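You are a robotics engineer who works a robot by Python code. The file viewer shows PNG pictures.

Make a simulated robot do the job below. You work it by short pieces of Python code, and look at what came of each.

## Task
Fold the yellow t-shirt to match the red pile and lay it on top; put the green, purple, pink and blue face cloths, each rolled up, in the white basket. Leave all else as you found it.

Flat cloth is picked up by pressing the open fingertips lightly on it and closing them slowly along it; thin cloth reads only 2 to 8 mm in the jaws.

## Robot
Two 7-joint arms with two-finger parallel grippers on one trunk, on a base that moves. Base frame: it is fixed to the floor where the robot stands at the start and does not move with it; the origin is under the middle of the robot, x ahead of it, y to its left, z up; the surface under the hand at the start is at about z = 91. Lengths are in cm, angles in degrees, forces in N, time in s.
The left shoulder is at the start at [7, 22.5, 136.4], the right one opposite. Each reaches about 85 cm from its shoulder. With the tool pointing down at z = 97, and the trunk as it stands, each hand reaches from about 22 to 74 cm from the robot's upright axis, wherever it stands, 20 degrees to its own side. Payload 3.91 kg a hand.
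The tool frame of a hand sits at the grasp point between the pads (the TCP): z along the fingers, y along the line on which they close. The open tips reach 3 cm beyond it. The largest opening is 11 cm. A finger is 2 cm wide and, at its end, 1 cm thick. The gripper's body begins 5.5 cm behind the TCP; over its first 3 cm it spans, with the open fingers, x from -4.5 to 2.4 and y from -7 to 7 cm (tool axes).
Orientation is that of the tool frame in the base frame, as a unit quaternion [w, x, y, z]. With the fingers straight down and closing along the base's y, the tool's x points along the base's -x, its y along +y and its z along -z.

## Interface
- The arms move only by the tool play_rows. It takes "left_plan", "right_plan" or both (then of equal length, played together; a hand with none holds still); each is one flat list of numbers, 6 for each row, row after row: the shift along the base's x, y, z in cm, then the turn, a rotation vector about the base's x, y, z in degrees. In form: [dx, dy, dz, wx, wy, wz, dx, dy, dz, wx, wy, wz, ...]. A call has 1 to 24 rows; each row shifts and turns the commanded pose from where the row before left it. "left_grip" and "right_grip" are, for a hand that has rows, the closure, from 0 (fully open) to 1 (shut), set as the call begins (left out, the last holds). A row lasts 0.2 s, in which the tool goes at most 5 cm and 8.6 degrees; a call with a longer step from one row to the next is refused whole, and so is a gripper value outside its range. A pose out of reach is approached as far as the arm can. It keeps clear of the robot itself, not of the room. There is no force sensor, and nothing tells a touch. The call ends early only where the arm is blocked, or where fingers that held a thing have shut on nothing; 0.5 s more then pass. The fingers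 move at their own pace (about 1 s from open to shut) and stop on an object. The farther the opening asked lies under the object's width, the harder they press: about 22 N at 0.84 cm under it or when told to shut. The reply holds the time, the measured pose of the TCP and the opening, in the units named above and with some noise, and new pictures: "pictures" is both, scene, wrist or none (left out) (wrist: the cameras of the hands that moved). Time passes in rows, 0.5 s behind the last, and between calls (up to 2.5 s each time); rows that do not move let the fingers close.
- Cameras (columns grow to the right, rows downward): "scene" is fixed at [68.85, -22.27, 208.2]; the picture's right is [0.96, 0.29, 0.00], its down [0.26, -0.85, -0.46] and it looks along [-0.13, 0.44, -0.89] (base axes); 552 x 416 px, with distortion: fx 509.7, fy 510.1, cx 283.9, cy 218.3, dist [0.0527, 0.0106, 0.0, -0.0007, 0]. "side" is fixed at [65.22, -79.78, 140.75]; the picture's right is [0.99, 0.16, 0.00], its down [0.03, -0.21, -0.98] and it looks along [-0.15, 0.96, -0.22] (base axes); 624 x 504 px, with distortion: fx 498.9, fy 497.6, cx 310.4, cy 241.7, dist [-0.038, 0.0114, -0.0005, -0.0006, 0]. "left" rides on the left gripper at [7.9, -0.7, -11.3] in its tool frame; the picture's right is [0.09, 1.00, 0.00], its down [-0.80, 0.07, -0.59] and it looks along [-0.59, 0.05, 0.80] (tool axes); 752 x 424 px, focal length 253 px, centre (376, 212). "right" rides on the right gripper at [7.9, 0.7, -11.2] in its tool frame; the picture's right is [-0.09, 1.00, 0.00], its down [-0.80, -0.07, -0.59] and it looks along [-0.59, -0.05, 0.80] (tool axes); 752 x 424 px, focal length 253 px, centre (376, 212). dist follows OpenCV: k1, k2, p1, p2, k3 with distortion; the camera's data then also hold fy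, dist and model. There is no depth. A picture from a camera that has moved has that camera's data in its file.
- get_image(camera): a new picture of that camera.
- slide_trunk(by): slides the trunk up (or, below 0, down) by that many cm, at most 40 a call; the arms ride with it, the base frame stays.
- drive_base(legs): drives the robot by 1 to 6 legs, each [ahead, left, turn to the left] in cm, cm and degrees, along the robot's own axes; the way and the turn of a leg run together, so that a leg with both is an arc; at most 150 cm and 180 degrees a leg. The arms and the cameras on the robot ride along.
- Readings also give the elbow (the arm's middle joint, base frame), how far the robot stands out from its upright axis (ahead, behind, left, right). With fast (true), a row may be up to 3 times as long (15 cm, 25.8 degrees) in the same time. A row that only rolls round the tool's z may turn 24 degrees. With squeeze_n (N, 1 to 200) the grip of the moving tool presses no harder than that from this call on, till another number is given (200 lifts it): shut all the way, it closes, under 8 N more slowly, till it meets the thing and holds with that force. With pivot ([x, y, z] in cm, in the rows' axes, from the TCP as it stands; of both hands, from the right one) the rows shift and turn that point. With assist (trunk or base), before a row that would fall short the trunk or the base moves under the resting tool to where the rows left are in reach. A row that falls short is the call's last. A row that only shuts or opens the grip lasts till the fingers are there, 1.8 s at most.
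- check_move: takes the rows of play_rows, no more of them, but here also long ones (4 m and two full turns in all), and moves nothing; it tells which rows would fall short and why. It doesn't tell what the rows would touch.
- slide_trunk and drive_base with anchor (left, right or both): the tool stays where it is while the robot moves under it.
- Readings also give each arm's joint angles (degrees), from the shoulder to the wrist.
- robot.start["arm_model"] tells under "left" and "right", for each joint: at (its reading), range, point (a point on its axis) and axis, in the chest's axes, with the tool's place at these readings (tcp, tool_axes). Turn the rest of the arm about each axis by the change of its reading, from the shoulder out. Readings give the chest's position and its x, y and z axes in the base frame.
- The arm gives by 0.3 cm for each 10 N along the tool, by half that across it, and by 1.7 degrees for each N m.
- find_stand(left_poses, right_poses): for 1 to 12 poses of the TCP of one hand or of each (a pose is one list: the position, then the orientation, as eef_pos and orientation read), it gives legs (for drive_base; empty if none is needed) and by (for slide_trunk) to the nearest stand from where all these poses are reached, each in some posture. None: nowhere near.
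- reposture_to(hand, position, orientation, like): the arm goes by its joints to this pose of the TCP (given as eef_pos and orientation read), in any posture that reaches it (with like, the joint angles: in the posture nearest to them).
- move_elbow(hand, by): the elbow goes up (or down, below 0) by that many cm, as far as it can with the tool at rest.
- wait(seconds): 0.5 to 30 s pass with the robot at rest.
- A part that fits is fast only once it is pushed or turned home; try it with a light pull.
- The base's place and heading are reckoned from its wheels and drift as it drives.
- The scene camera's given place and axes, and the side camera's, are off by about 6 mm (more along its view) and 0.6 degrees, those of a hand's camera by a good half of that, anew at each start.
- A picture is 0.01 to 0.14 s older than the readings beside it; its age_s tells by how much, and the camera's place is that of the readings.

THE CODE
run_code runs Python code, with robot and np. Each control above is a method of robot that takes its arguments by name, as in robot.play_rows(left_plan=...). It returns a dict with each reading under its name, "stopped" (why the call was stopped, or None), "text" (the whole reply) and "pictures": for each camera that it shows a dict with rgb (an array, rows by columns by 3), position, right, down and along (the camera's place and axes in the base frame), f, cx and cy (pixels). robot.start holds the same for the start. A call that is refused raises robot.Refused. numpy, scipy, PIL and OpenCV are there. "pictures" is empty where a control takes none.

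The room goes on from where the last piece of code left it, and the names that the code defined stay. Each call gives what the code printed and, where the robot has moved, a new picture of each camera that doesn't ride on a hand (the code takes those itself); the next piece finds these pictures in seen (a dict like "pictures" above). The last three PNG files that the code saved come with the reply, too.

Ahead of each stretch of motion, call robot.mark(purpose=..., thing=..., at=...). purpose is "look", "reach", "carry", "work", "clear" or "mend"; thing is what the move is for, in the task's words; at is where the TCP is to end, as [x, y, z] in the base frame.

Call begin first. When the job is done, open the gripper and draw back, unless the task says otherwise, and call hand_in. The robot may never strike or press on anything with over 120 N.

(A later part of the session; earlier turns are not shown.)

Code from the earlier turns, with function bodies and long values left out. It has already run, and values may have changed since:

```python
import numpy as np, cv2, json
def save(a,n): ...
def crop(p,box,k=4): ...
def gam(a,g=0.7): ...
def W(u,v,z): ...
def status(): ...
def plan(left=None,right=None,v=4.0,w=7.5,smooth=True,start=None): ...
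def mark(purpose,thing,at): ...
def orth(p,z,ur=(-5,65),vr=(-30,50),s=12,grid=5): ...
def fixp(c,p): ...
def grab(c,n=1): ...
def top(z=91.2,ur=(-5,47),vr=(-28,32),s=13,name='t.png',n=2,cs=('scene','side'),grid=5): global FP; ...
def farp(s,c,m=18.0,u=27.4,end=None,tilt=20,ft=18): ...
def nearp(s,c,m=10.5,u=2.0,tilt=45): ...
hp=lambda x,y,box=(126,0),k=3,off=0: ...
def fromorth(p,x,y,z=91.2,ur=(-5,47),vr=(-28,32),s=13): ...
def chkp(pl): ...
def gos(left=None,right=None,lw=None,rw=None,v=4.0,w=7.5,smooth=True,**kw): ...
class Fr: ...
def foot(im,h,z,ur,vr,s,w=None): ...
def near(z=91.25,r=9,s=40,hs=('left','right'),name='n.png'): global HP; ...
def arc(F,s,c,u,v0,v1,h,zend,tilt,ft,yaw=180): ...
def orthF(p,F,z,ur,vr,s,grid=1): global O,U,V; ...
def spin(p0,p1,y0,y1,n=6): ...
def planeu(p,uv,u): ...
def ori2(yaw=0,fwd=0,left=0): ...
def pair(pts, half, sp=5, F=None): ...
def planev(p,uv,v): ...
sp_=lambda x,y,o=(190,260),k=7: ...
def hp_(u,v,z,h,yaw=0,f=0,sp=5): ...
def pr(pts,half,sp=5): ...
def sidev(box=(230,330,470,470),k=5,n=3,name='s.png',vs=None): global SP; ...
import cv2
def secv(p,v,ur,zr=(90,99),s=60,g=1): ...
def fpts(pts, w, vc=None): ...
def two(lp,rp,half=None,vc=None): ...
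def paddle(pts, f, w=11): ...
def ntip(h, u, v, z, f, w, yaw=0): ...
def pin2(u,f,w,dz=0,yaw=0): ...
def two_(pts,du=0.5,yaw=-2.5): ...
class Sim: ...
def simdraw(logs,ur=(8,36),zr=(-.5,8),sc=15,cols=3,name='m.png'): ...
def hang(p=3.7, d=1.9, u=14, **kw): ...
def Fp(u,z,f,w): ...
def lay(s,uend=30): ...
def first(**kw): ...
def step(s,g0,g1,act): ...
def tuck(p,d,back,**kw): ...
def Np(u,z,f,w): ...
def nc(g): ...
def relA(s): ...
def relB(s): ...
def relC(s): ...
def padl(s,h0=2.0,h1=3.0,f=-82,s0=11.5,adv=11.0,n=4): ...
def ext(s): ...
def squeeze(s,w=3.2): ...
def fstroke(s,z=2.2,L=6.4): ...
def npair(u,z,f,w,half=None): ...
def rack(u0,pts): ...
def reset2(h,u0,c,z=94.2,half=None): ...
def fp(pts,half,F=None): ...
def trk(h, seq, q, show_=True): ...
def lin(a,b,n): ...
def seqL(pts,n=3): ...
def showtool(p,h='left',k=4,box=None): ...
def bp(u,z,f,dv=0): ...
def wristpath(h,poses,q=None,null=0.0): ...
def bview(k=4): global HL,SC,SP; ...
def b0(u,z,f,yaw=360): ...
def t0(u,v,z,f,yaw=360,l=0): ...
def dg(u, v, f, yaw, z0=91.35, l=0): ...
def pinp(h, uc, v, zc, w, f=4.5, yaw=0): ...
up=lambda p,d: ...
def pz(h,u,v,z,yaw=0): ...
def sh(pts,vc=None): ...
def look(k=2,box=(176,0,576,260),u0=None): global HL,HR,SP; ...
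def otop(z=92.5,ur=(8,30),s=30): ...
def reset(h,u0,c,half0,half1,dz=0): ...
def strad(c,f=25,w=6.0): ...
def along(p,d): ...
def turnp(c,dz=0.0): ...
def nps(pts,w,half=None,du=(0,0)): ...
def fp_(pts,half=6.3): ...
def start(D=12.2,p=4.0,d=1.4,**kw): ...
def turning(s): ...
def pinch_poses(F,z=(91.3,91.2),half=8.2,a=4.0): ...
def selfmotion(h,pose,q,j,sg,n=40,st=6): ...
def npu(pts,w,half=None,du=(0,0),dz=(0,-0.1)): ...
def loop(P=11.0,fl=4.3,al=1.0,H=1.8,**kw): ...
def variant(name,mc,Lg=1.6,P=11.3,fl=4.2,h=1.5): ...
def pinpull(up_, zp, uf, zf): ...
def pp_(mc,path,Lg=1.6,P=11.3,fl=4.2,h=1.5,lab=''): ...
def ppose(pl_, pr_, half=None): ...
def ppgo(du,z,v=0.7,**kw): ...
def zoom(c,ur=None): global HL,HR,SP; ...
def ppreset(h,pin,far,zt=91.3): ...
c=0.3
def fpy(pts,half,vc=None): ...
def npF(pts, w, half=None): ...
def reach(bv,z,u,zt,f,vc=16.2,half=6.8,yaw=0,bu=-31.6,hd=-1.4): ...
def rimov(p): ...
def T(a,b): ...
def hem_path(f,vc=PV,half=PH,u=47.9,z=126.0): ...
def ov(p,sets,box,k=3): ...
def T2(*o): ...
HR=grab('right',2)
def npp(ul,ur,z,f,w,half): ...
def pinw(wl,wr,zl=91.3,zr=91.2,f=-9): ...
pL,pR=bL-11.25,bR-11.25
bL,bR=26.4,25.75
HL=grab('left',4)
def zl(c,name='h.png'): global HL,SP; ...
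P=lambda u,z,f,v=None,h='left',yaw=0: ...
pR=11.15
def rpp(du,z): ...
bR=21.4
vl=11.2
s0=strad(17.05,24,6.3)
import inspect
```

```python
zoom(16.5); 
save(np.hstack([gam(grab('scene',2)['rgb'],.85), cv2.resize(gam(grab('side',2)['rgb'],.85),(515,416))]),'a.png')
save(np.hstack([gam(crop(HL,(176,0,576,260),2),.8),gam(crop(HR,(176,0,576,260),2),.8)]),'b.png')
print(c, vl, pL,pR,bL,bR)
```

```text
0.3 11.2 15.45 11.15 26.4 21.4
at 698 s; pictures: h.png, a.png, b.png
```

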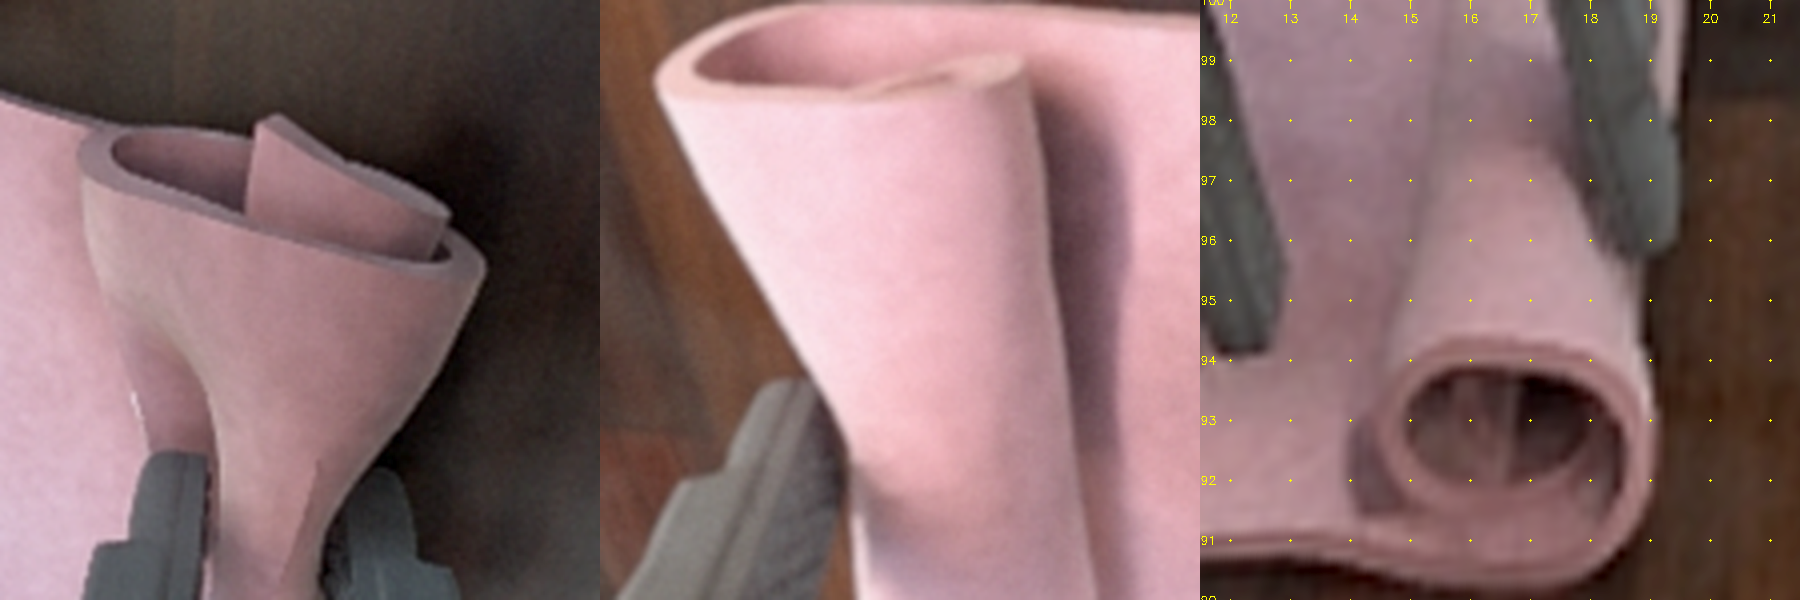

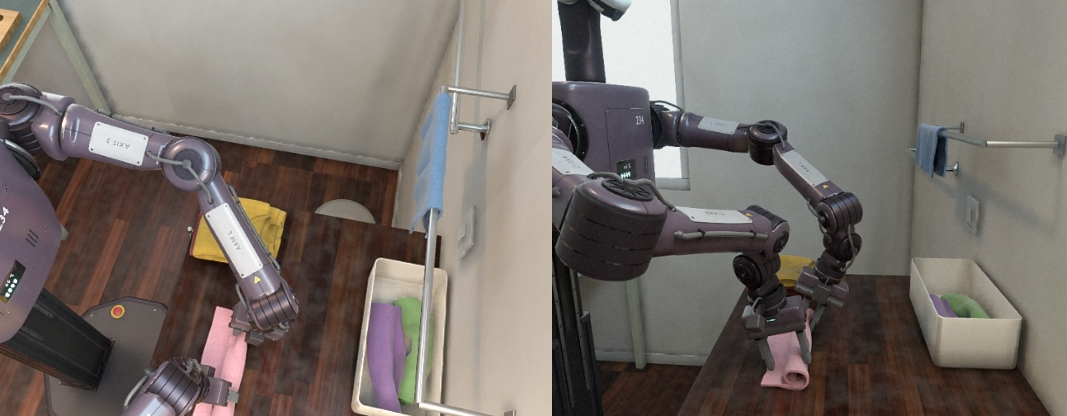

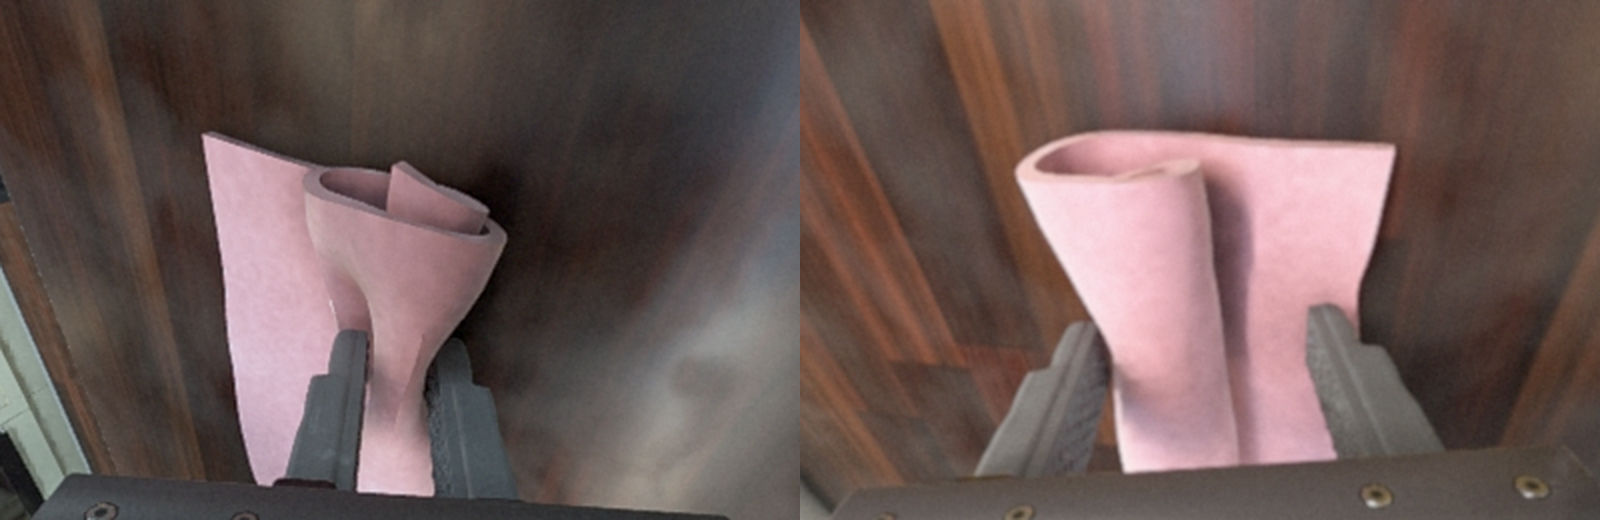

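```python
c=16.7
mark('work','pink face cloth',W(15.5,11.2,93.35))
L=[P(c-0.4,92.65,0),P(c-0.7,93.0,-25),P(c-1.0,93.25,-48),P(c-1.2,93.35,-64)]
Rr=[rpp(-3.4,92.95),rpp(-3.7,93.0),rpp(-4.0,93.1),rpp(-4.2,93.15)]
print([x[1] for x in Rr])
r=gos(L,[x[0] for x in Rr],rw=Rr[-1][1],v=1,w=7.5)
status()
zoom(15.5)
save(np.hstack([gam(crop(HL,(176,0,576,260),2),.8),gam(crop(HR,(176,0,576,260),2),.8)]),'b.png')
```

```text
[np.float64(6.057797106746552), np.float64(5.779749257900323), np.float64(5.518051856191385), np.float64(5.341332667507675)]
left tip uvz [15.45 11.28 93.38] w 1.87 err [-0.06  0.07  0.03] 0.2 q [83.2, 7.1, -142.9, 107.9, -26.0, -85.1, 78.9] elb [38.0, 23.1, 131.3]
right tip uvz [14.72 -2.41 92.42] w 5.26 err [0.06 0.   0.12] 0.3 q [71.1, 38.0, -98.6, 106.7, -61.0, -33.9, 60.0] elb [36.8, -41.6, 128.1]
t 701.8 chest [4.0, -4.62, 136.45] base [3.53, -5.08, 4.3]
at 702 s; pictures: scene, side, h.png, b.png
```

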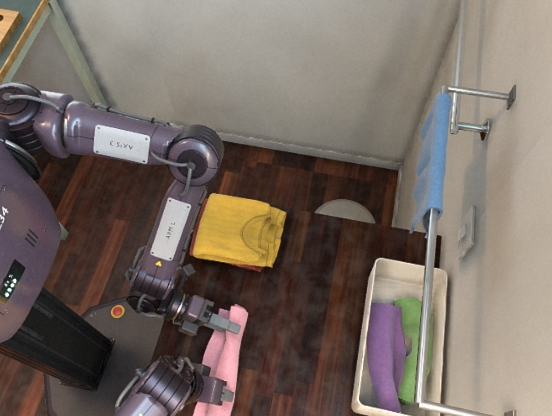

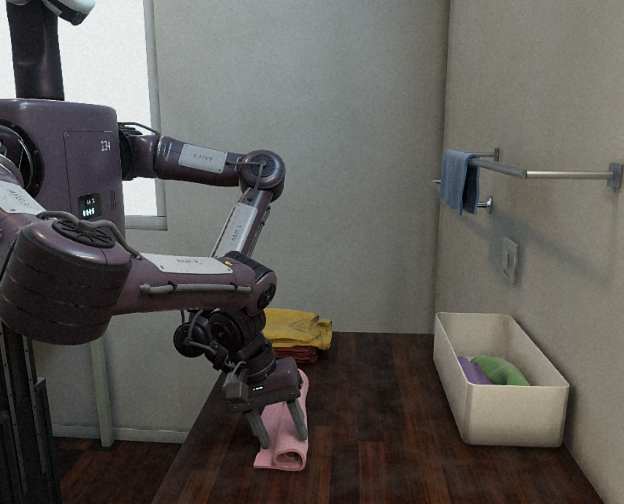

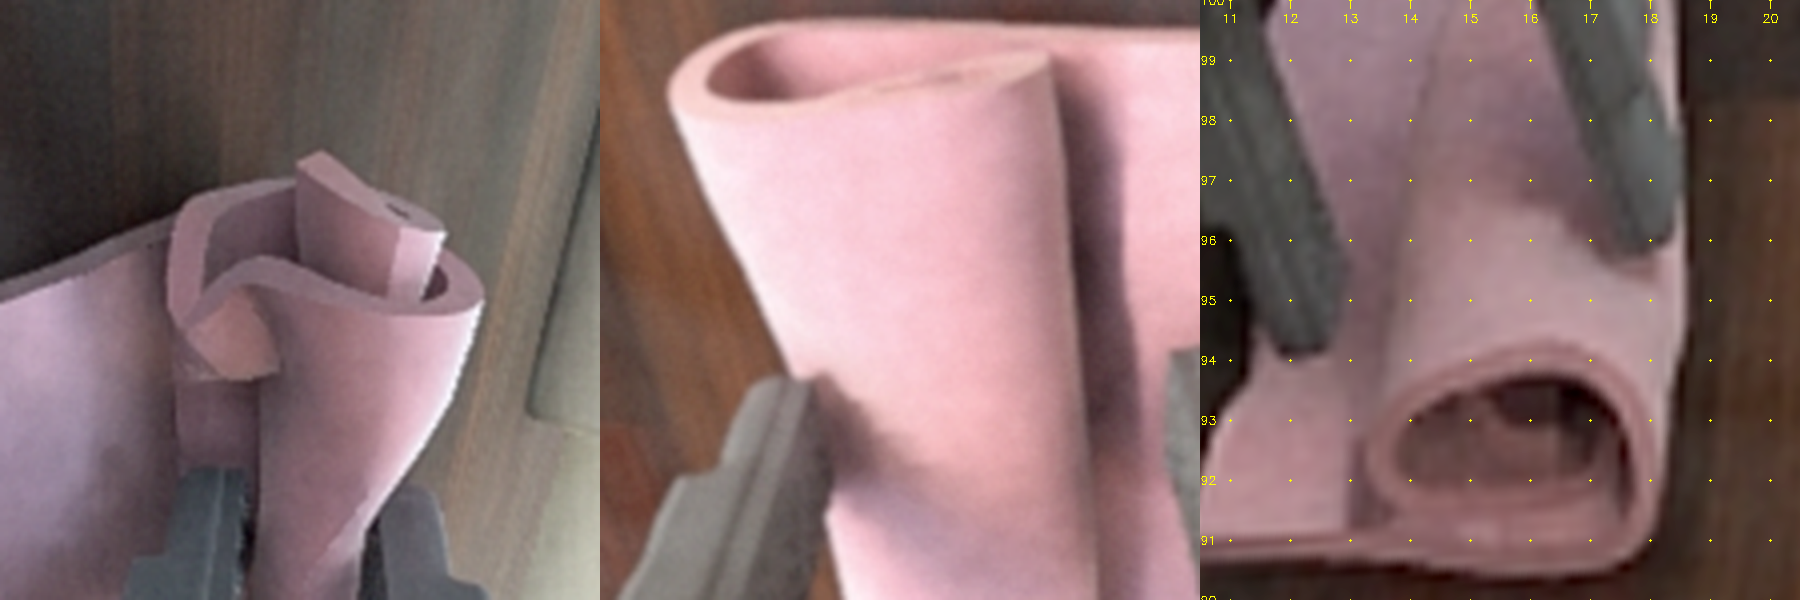

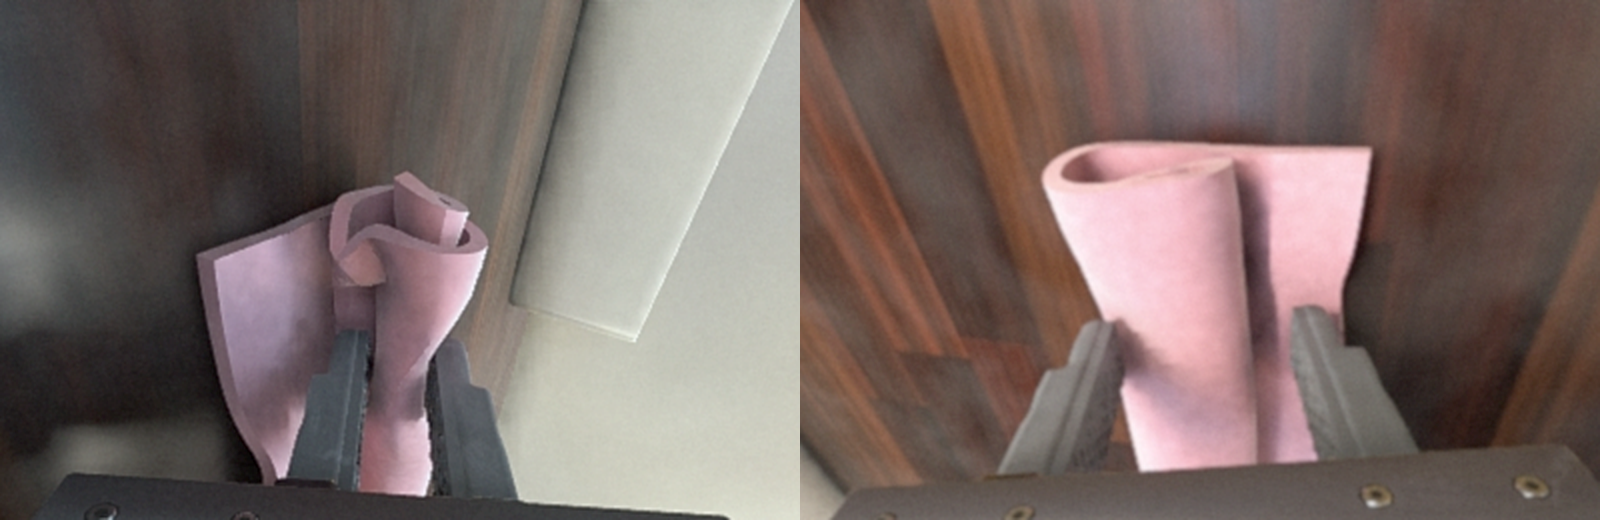

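```python
vr=-2.2
Q=lambda u,z,f: hp_(u,vr,z,'right',0,f)
c=15.7
s0=strad(c,25,6.2); print(s0)
mark('reach','pink face cloth',W(s0[0],vr,s0[1]))
r=gos(None,[Q(15.2,92.7,-4),Q(15.5,92.9,12),Q(*s0)],rw=6.2,v=1,w=7.5)
status()
zoom(15.5)
save(np.hstack([gam(crop(HL,(176,0,576,260),2),.8),gam(crop(HR,(176,0,576,260),2),.8)]),'b.png')
```

```text
(np.float64(15.668633756216952), np.float64(92.93273487313687), 25)
left tip uvz [15.46 11.28 93.39] w 1.85 err [-0.05  0.07  0.04] 0.2 q [83.2, 7.1, -143.0, 108.0, -26.0, -85.3, 78.9] elb [38.0, 23.1, 131.4]
right tip uvz [15.83 -2.21 92.85] w 6.25 err [ 0.16  0.01 -0.08] 0.1 q [81.3, 10.6, -111.0, 54.9, -81.0, 26.6, 43.7] elb [41.8, -27.99, 131.3]
t 703.8 chest [4.12, -4.62, 136.48] base [3.53, -5.08, 4.2]
at 704 s; pictures: scene, side, h.png, b.png
```

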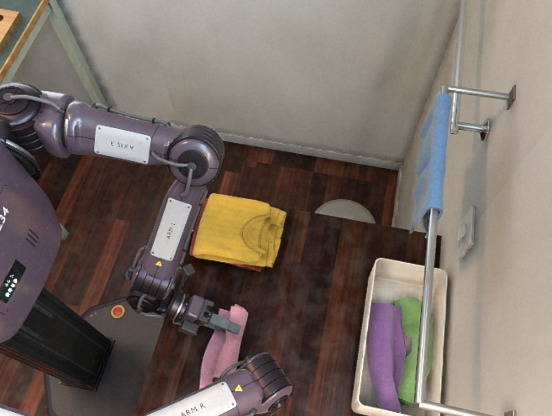

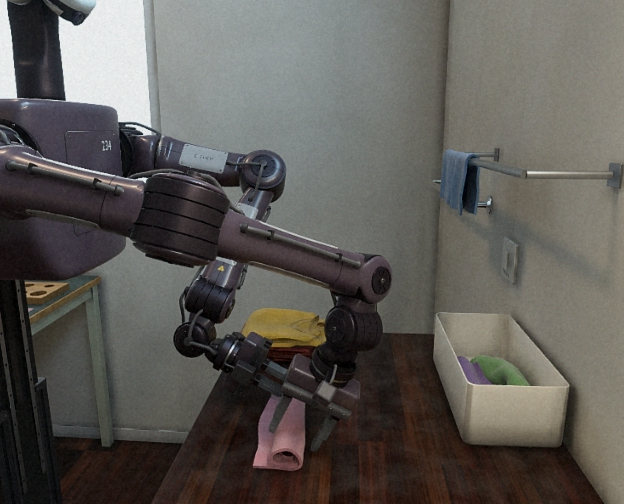

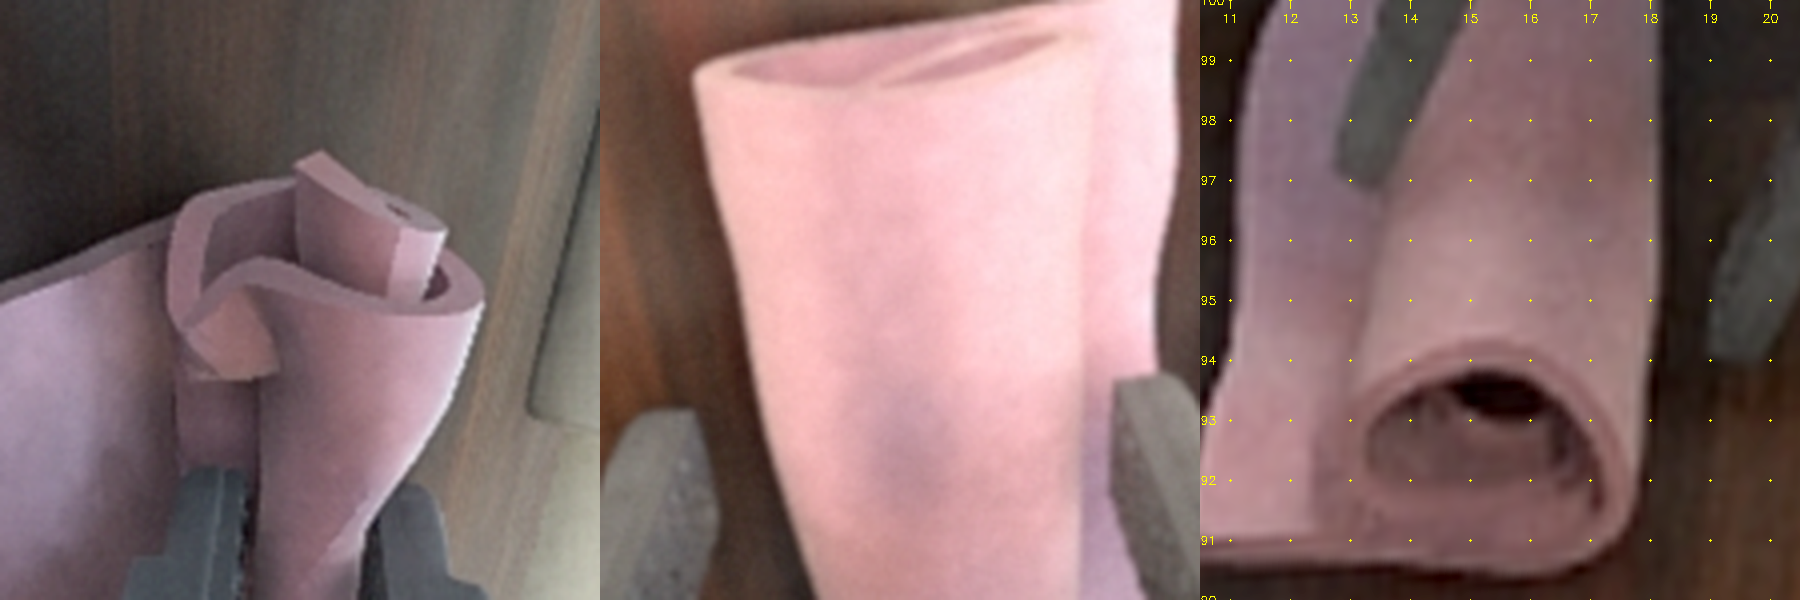

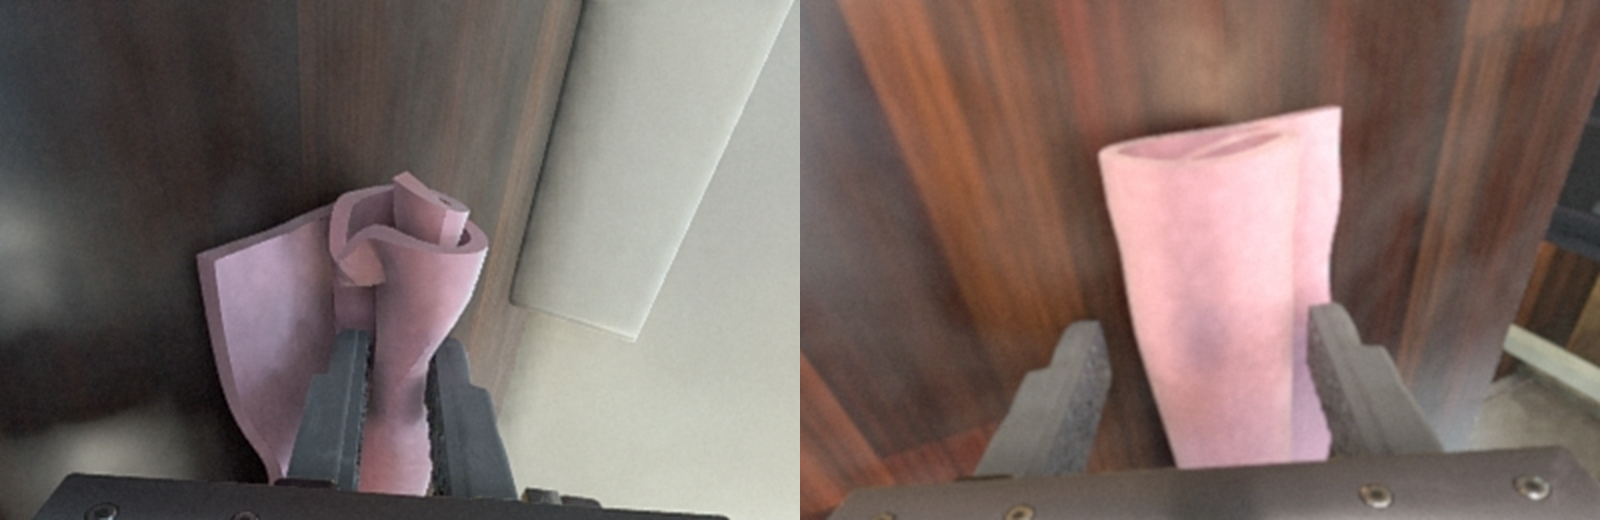

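```python
c=15.1
s0=strad(c,25,6.2)
mark('work','pink face cloth',W(c-.4,vr,92.15))
r=gos(None,[Q(s0[0]-.1,s0[1],25)],v=1)
r=gos(None,[Q(c-.4,92.15,24)],rw=2.0,v=.25)
status()
zoom(15.5)
save(np.hstack([gam(crop(HL,(176,0,576,260),2),.8),gam(crop(HR,(176,0,576,260),2),.8)]),'b.png')
```

```text
left tip uvz [15.45 11.28 93.38] w 1.87 err [-0.06  0.07  0.03] 0.2 q [83.1, 7.1, -143.0, 107.9, -26.0, -85.3, 78.9] elb [38.0, 23.1, 131.4]
right tip uvz [14.79 -2.14 92.08] w 2.03 err [ 0.09  0.09 -0.07] 0.3 q [84.9, 11.9, -118.7, 62.6, -72.5, 30.6, 51.0] elb [42.0, -28.7, 132.9]
t 705.9 chest [4.11, -4.59, 136.49] base [3.53, -5.08, 4.3]
at 706 s; pictures: scene, side, h.png, b.png
```

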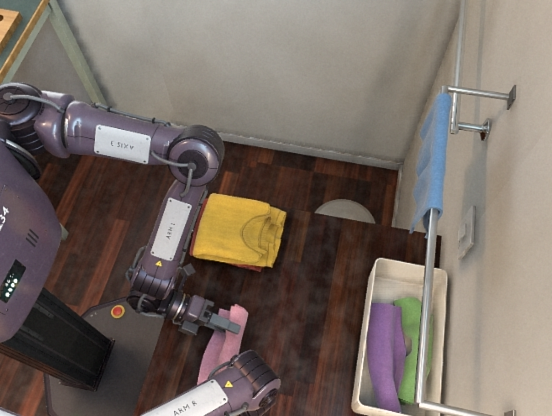

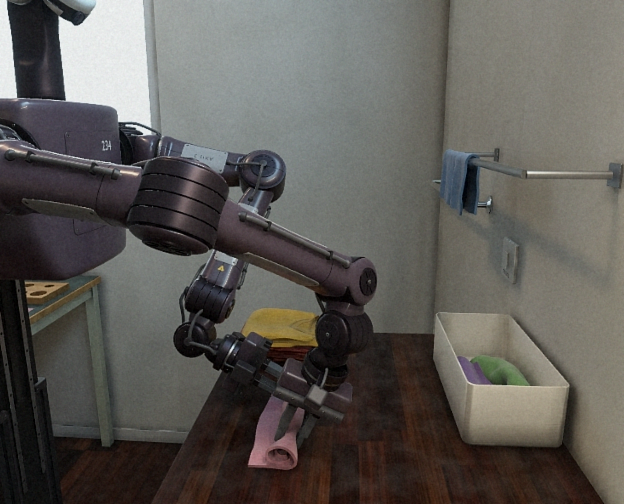

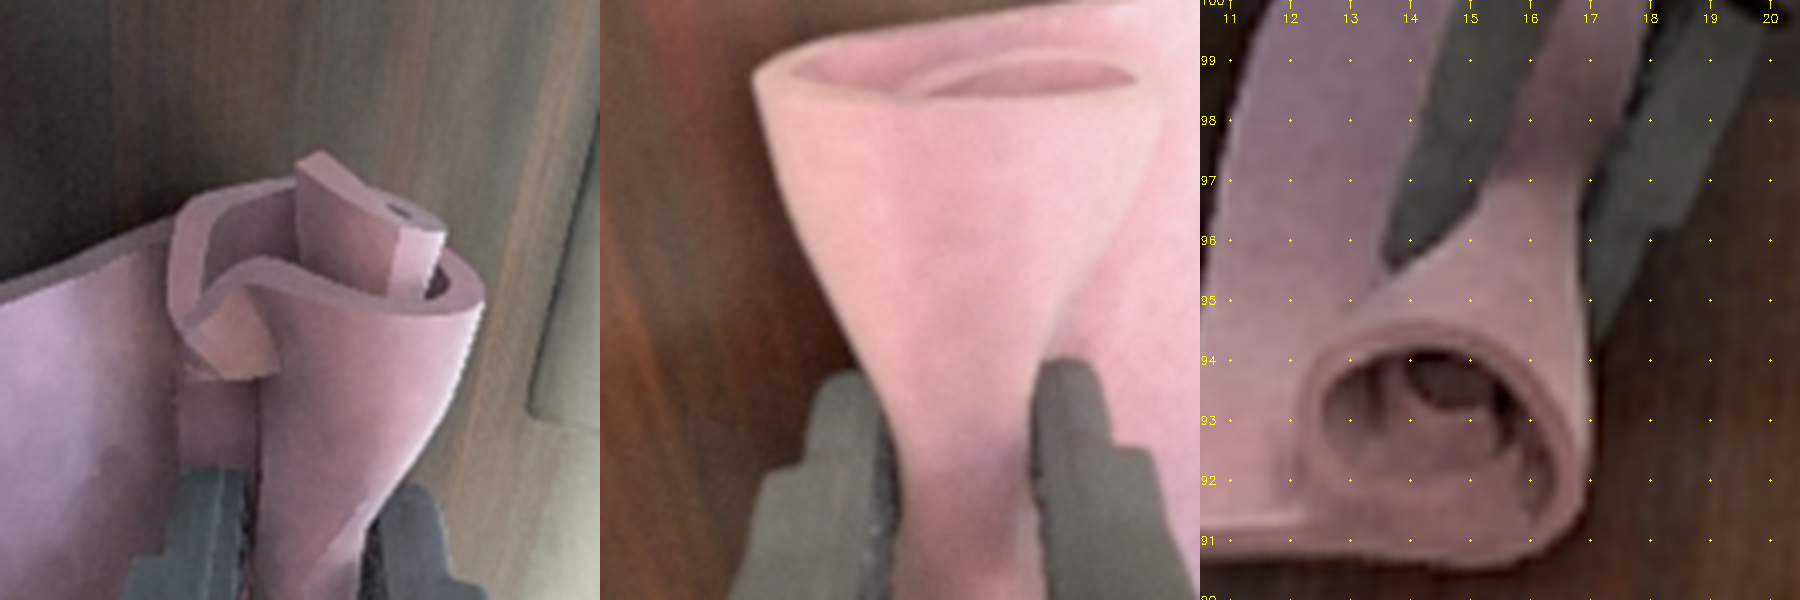

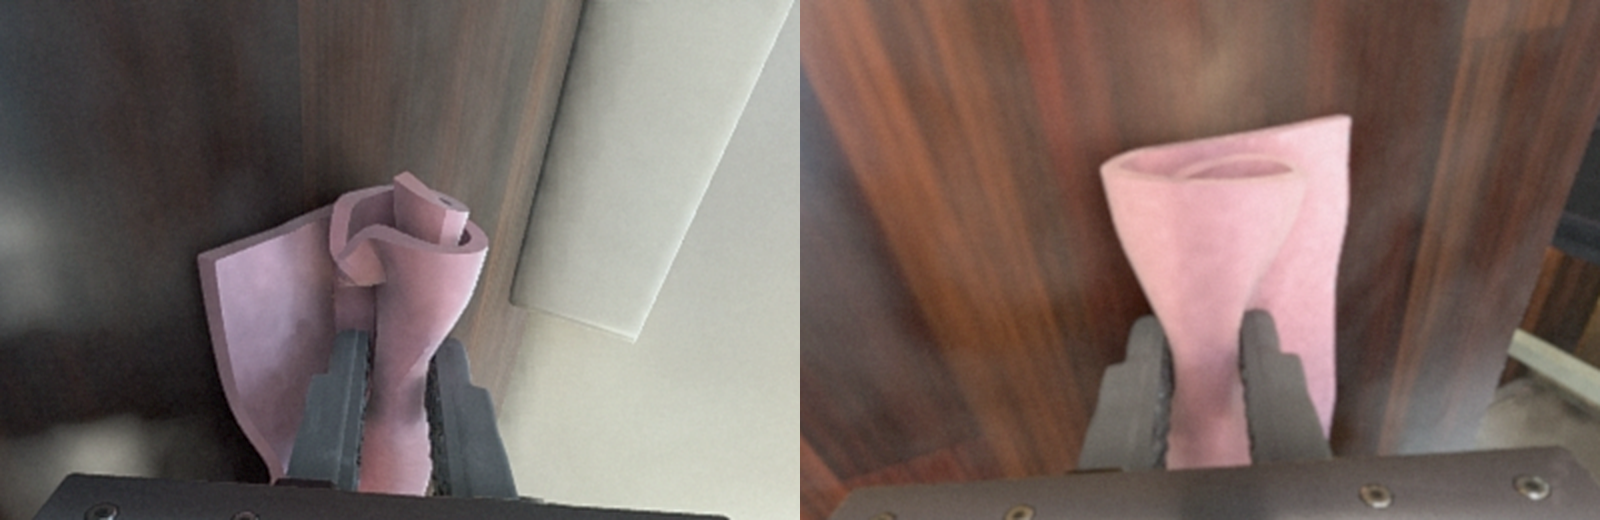

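```python
k=14.6
N=lambda u,z,f,h='left',w=4.8: ntip(h,u,vl if h=='left' else vr,z,f,w)
mark('work','pink face cloth',W(13.8,vl,96.2))
r=gos([N(k,92.1,-64),N(k-.3,92.15,-62),N(k-2,92.55,-56),N(k-3.1,93.9,-42)],None,lw=4.8,v=1,w=7.5)
status()
zoom(15)
save(np.hstack([gam(crop(HL,(176,0,576,260),2),.8),gam(crop(HR,(176,0,576,260),2),.8)]),'b.png')
```

```text
left tip uvz [14.11 11.21 96.19] w 4.77 err [0.09 0.03 0.02] 0.3 q [76.0, 28.9, -111.9, 117.0, -51.4, -64.4, 70.9] elb [33.9, 33.2, 129.2]
right tip uvz [14.78 -2.13 92.07] w 2.03 err [ 0.09  0.1  -0.08] 0.4 q [85.0, 11.9, -118.6, 62.7, -72.6, 30.5, 51.1] elb [42.0, -28.8, 132.9]
t 708.4 chest [4.14, -4.55, 136.43] base [3.53, -5.08, 4.3]
at 708 s; pictures: scene, side, h.png, b.png
```

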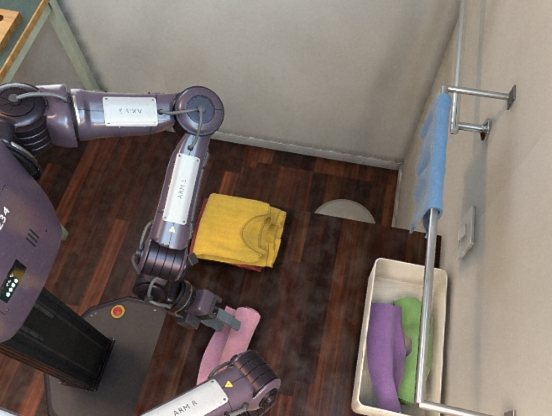

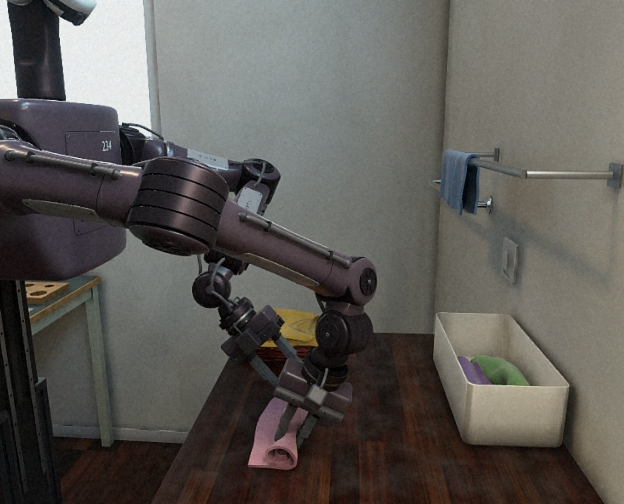

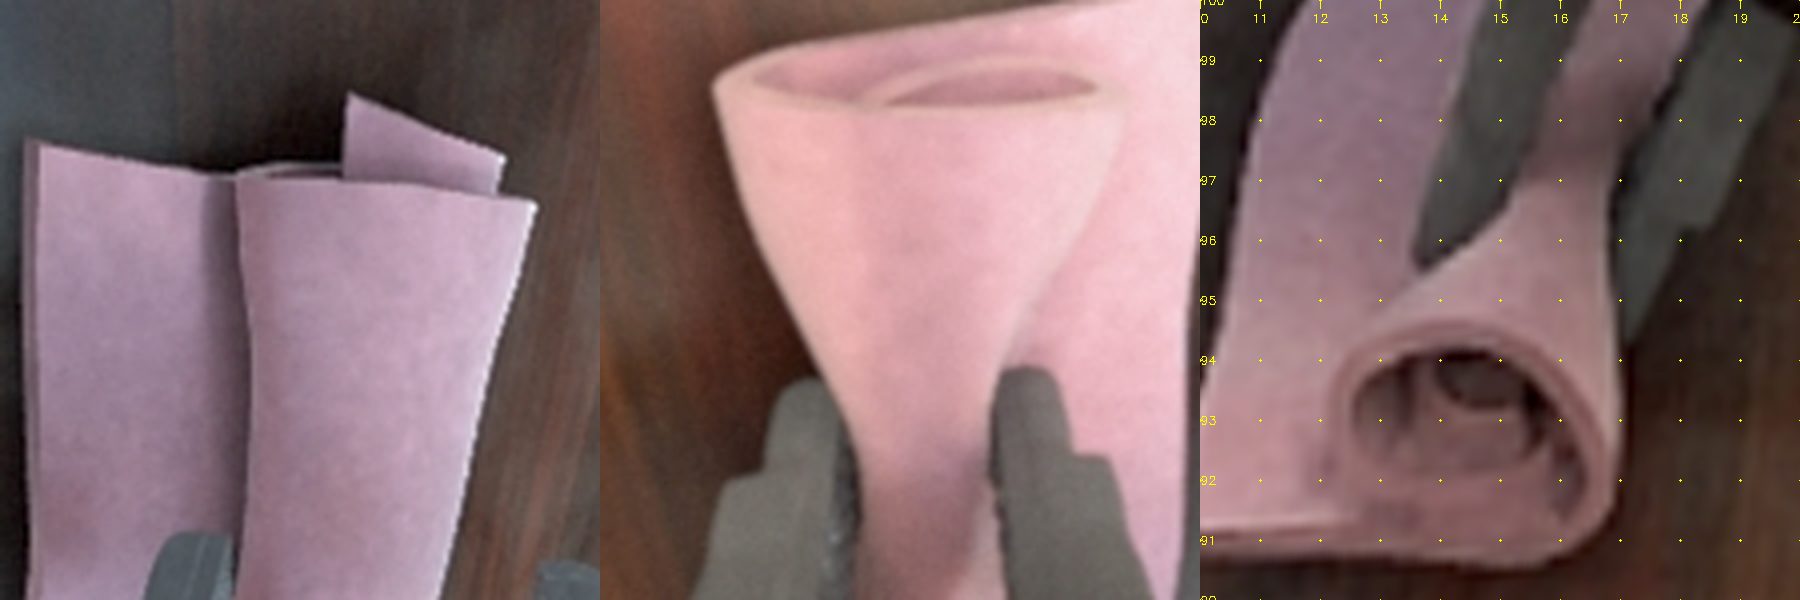

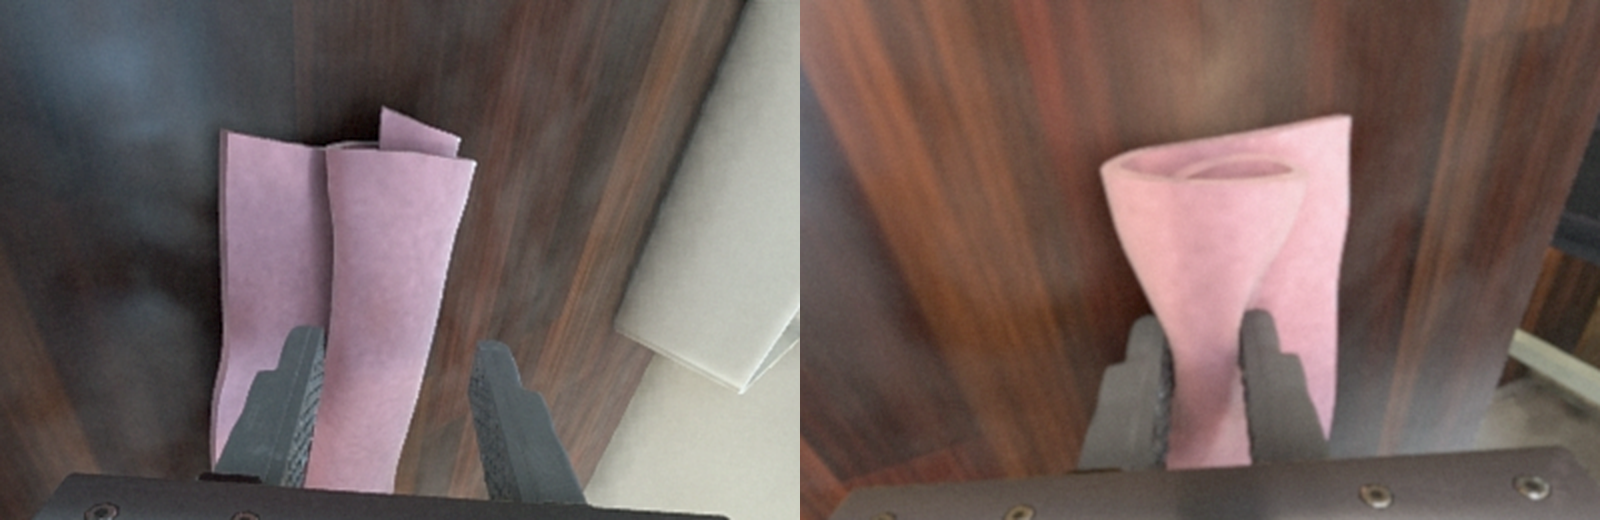

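```python
otop(93,(6,24),36)
```

```text
at 708 s; pictures: none, as the robot has not moved
```

```python
HL=grab('left',2); SC=grab('scene',2)
a=orth(HL,93,(6,24),(2,20),40,2); b=orth(HL,91.4,(6,24),(2,20),40,2)
save(np.hstack([a,b]),'c.png')
```

```text
at 708 s; pictures: c.png
```

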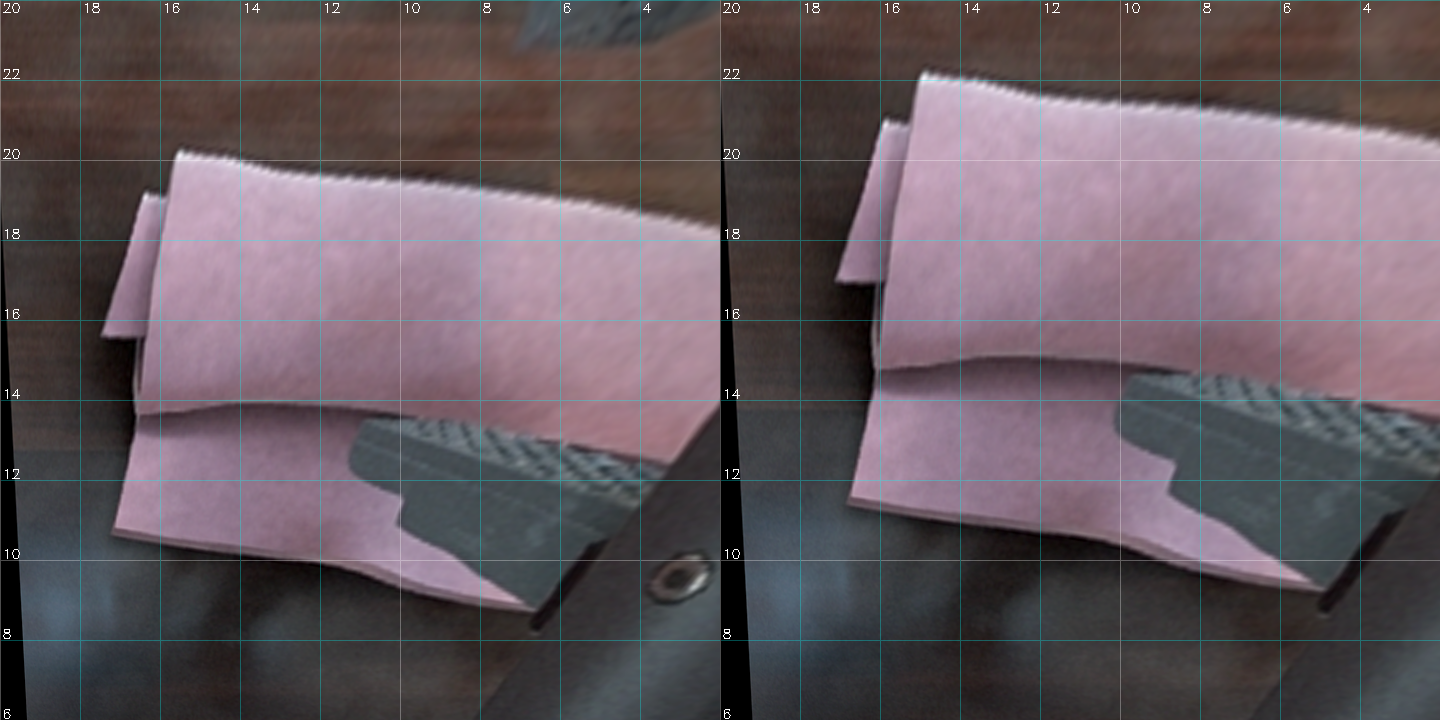

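```python
mark('work','pink face cloth',W(15,vr,93.35))
Rp=[Q(14.8,92.65,0),Q(14.85,93.0,-25),Q(14.95,93.25,-48),Q(15.1,93.35,-64)]
Lp=[P(15.2,97.4,-26),P(16.0,97.8,-8),P(16.6,97.6,8),P(17.2,97.0,20)]
r=gos(Lp,Rp,lw=6.2,v=1,w=7.5)
status()
zoom(15.5)
save(np.hstack([gam(crop(HL,(176,0,576,260),2),.8),gam(crop(HR,(176,0,576,260),2),.8)]),'b.png')
a=orth(HL,93,(6,24),(2,20),40,2); b=orth(HL,91.4,(6,24),(2,20),40,2)
save(np.hstack([a,b]),'c.png')
```

```text
right hand would fall short: row 12 (row 12: joint 3 at its end (1 is at the shoulder); short by 0.2 cm and 6.0 degrees; another posture of the arm reaches the last pose; with assist the robot looks for a place from which the rows are in reach)
Traceback (most recent call last):
  File "code304", line 4, in <module>
    r=gos(Lp,Rp,lw=6.2,v=1,w=7.5)
  File "code26", line 10, in gos
    if not chkp(pl): raise RuntimeError('not in reach')
                     ^^^^^^^^^^^^^^^^^^^^^^^^^^^^^^^^^^
RuntimeError: not in reach
at 708 s; pictures: scene, side
```

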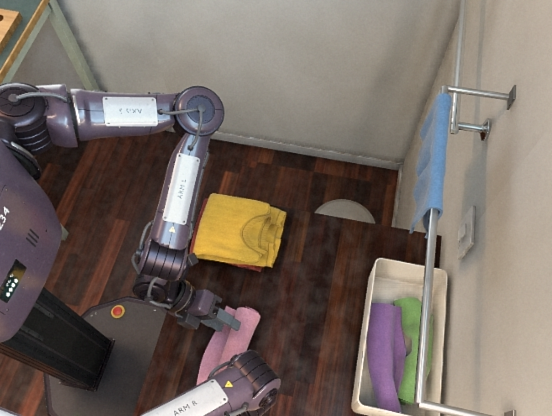

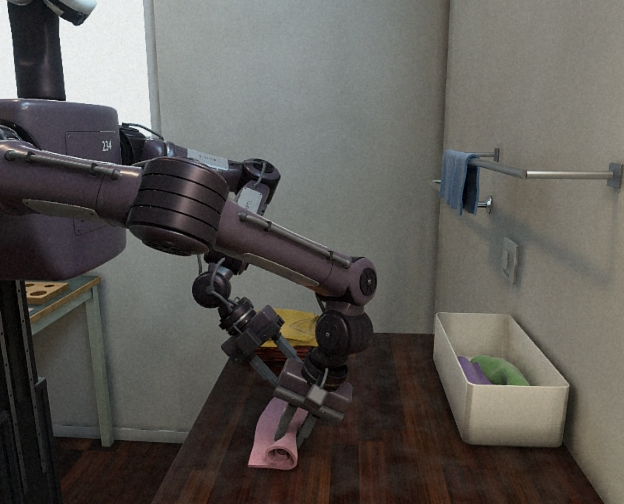

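```python
for u_,f_ in[(15.1,-60),(15.1,-57),(15.6,-62),(16,-64),(15.6,-60)]:
    Rp=[Q(14.8+(u_-14.8)*.2,92.65,0),Q(14.8+(u_-14.8)*.5,93.0,-25),Q(14.8+(u_-14.8)*.8,93.25,-46),Q(u_,93.33,f_)]
    print(u_,f_,chkp(plan(Lp,Rp,1,7.5)), chkp(plan(Lp,Rp,1,5)))
```

```text
15.1 -60 True True
15.1 -57 True True
15.6 -62 True True
right hand would fall short: row 12 (row 12: joint 3 at its end (1 is at the shoulder); short by 0.3 cm and 6.0 degrees; another posture of the arm reaches the last pose; with assist the robot looks for a place from which the rows are in reach)
16 -64 False True
15.6 -60 True True
at 708 s; pictures: scene, side
```

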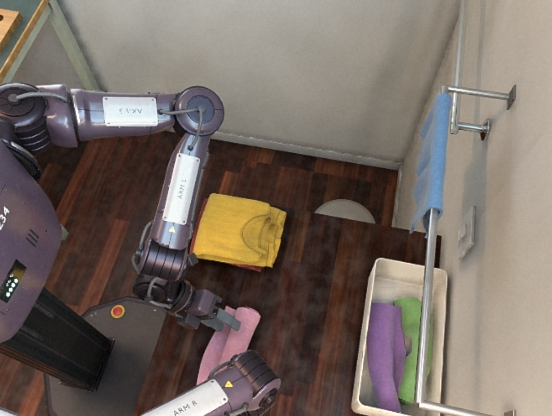

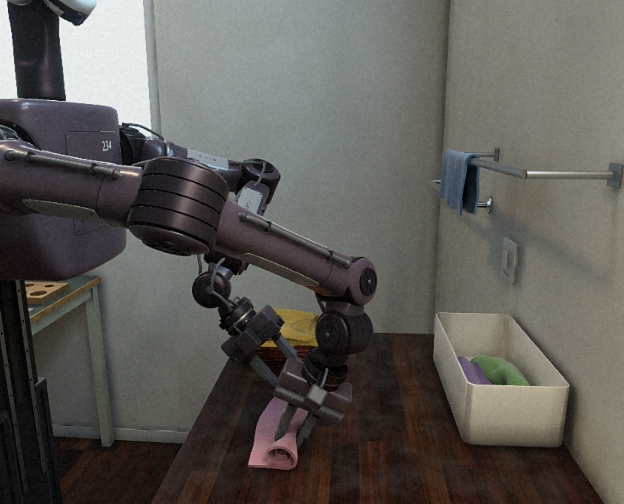

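```python
u_,f_=15.6,-62
Rp=[Q(14.8+(u_-14.8)*.2,92.65,0),Q(14.8+(u_-14.8)*.5,93.0,-25),Q(14.8+(u_-14.8)*.8,93.25,-46),Q(u_,93.33,f_)]
mark('work','pink face cloth',W(15.6,vr,93.33))
r=gos(Lp,Rp,lw=6.2,v=1,w=6.5)
status()
zoom(15.5)
save(np.hstack([gam(crop(HL,(176,0,576,260),2),.8),gam(crop(HR,(176,0,576,260),2),.8)]),'b.png')
a=orth(HL,93,(6,24),(2,20),40,2); b=orth(HL,91.4,(6,24),(2,20),40,2)
save(np.hstack([a,b]),'c.png')
```

```text
right hand would fall short: row 14 (row 14: joint 3 at its end (1 is at the shoulder); short by 0.2 cm and 5.0 degrees; another posture of the arm reaches the last pose; with assist the robot looks for a place from which the rows are in reach)
Traceback (most recent call last):
  File "code306", line 4, in <module>
    r=gos(Lp,Rp,lw=6.2,v=1,w=6.5)
  File "code26", line 10, in gos
    if not chkp(pl): raise RuntimeError('not in reach')
                     ^^^^^^^^^^^^^^^^^^^^^^^^^^^^^^^^^^
RuntimeError: not in reach
at 708 s; pictures: scene, side
```

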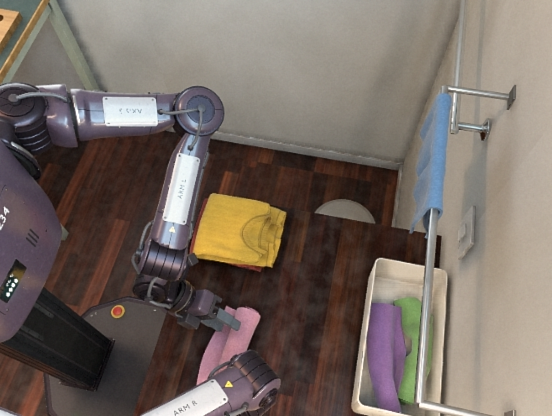

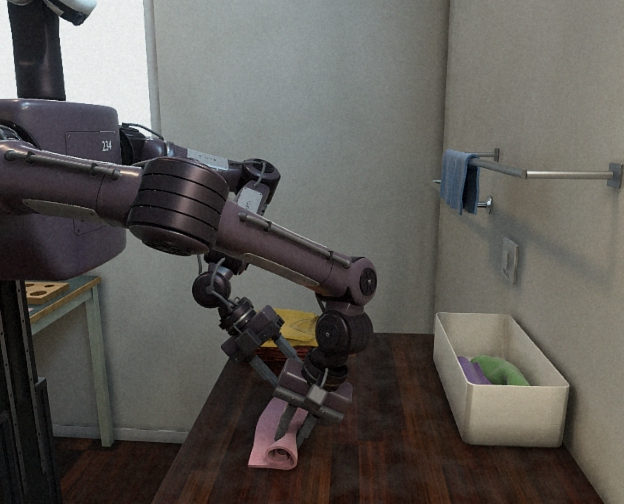

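```python
u_,f_=15.6,-60
Rp=[Q(14.8+(u_-14.8)*.2,92.65,0),Q(14.8+(u_-14.8)*.5,93.0,-25),Q(14.8+(u_-14.8)*.8,93.25,-46),Q(u_,93.33,f_)]
mark('work','pink face cloth',W(15.6,vr,93.33))
r=gos(Lp,Rp,lw=6.2,v=1,w=5.5)
status()
zoom(15.5)
save(np.hstack([gam(crop(HL,(176,0,576,260),2),.8),gam(crop(HR,(176,0,576,260),2),.8)]),'b.png')
a=orth(HL,93,(6,24),(2,20),40,2); b=orth(HL,91.4,(6,24),(2,20),40,2)
save(np.hstack([a,b]),'c.png')
```

```text
left tip uvz [17.34 11.24 97.1 ] w 6.17 err [0.14 0.05 0.1 ] 0.2 q [90.7, 7.2, -116.6, 62.7, -73.3, 31.9, 56.4] elb [38.6, 22.59, 135.9]
right tip uvz [15.68 -2.21 93.22] w 2.0 err [ 0.09  0.   -0.1 ] 0.3 q [70.8, 25.8, -147.5, 108.6, 67.3, -69.3, -15.2] elb [38.5, -36.6, 125.9]
t 713.2 chest [4.14, -4.64, 136.47] base [3.53, -5.08, 4.2]
at 713 s; pictures: scene, side, h.png, b.png, c.png
```

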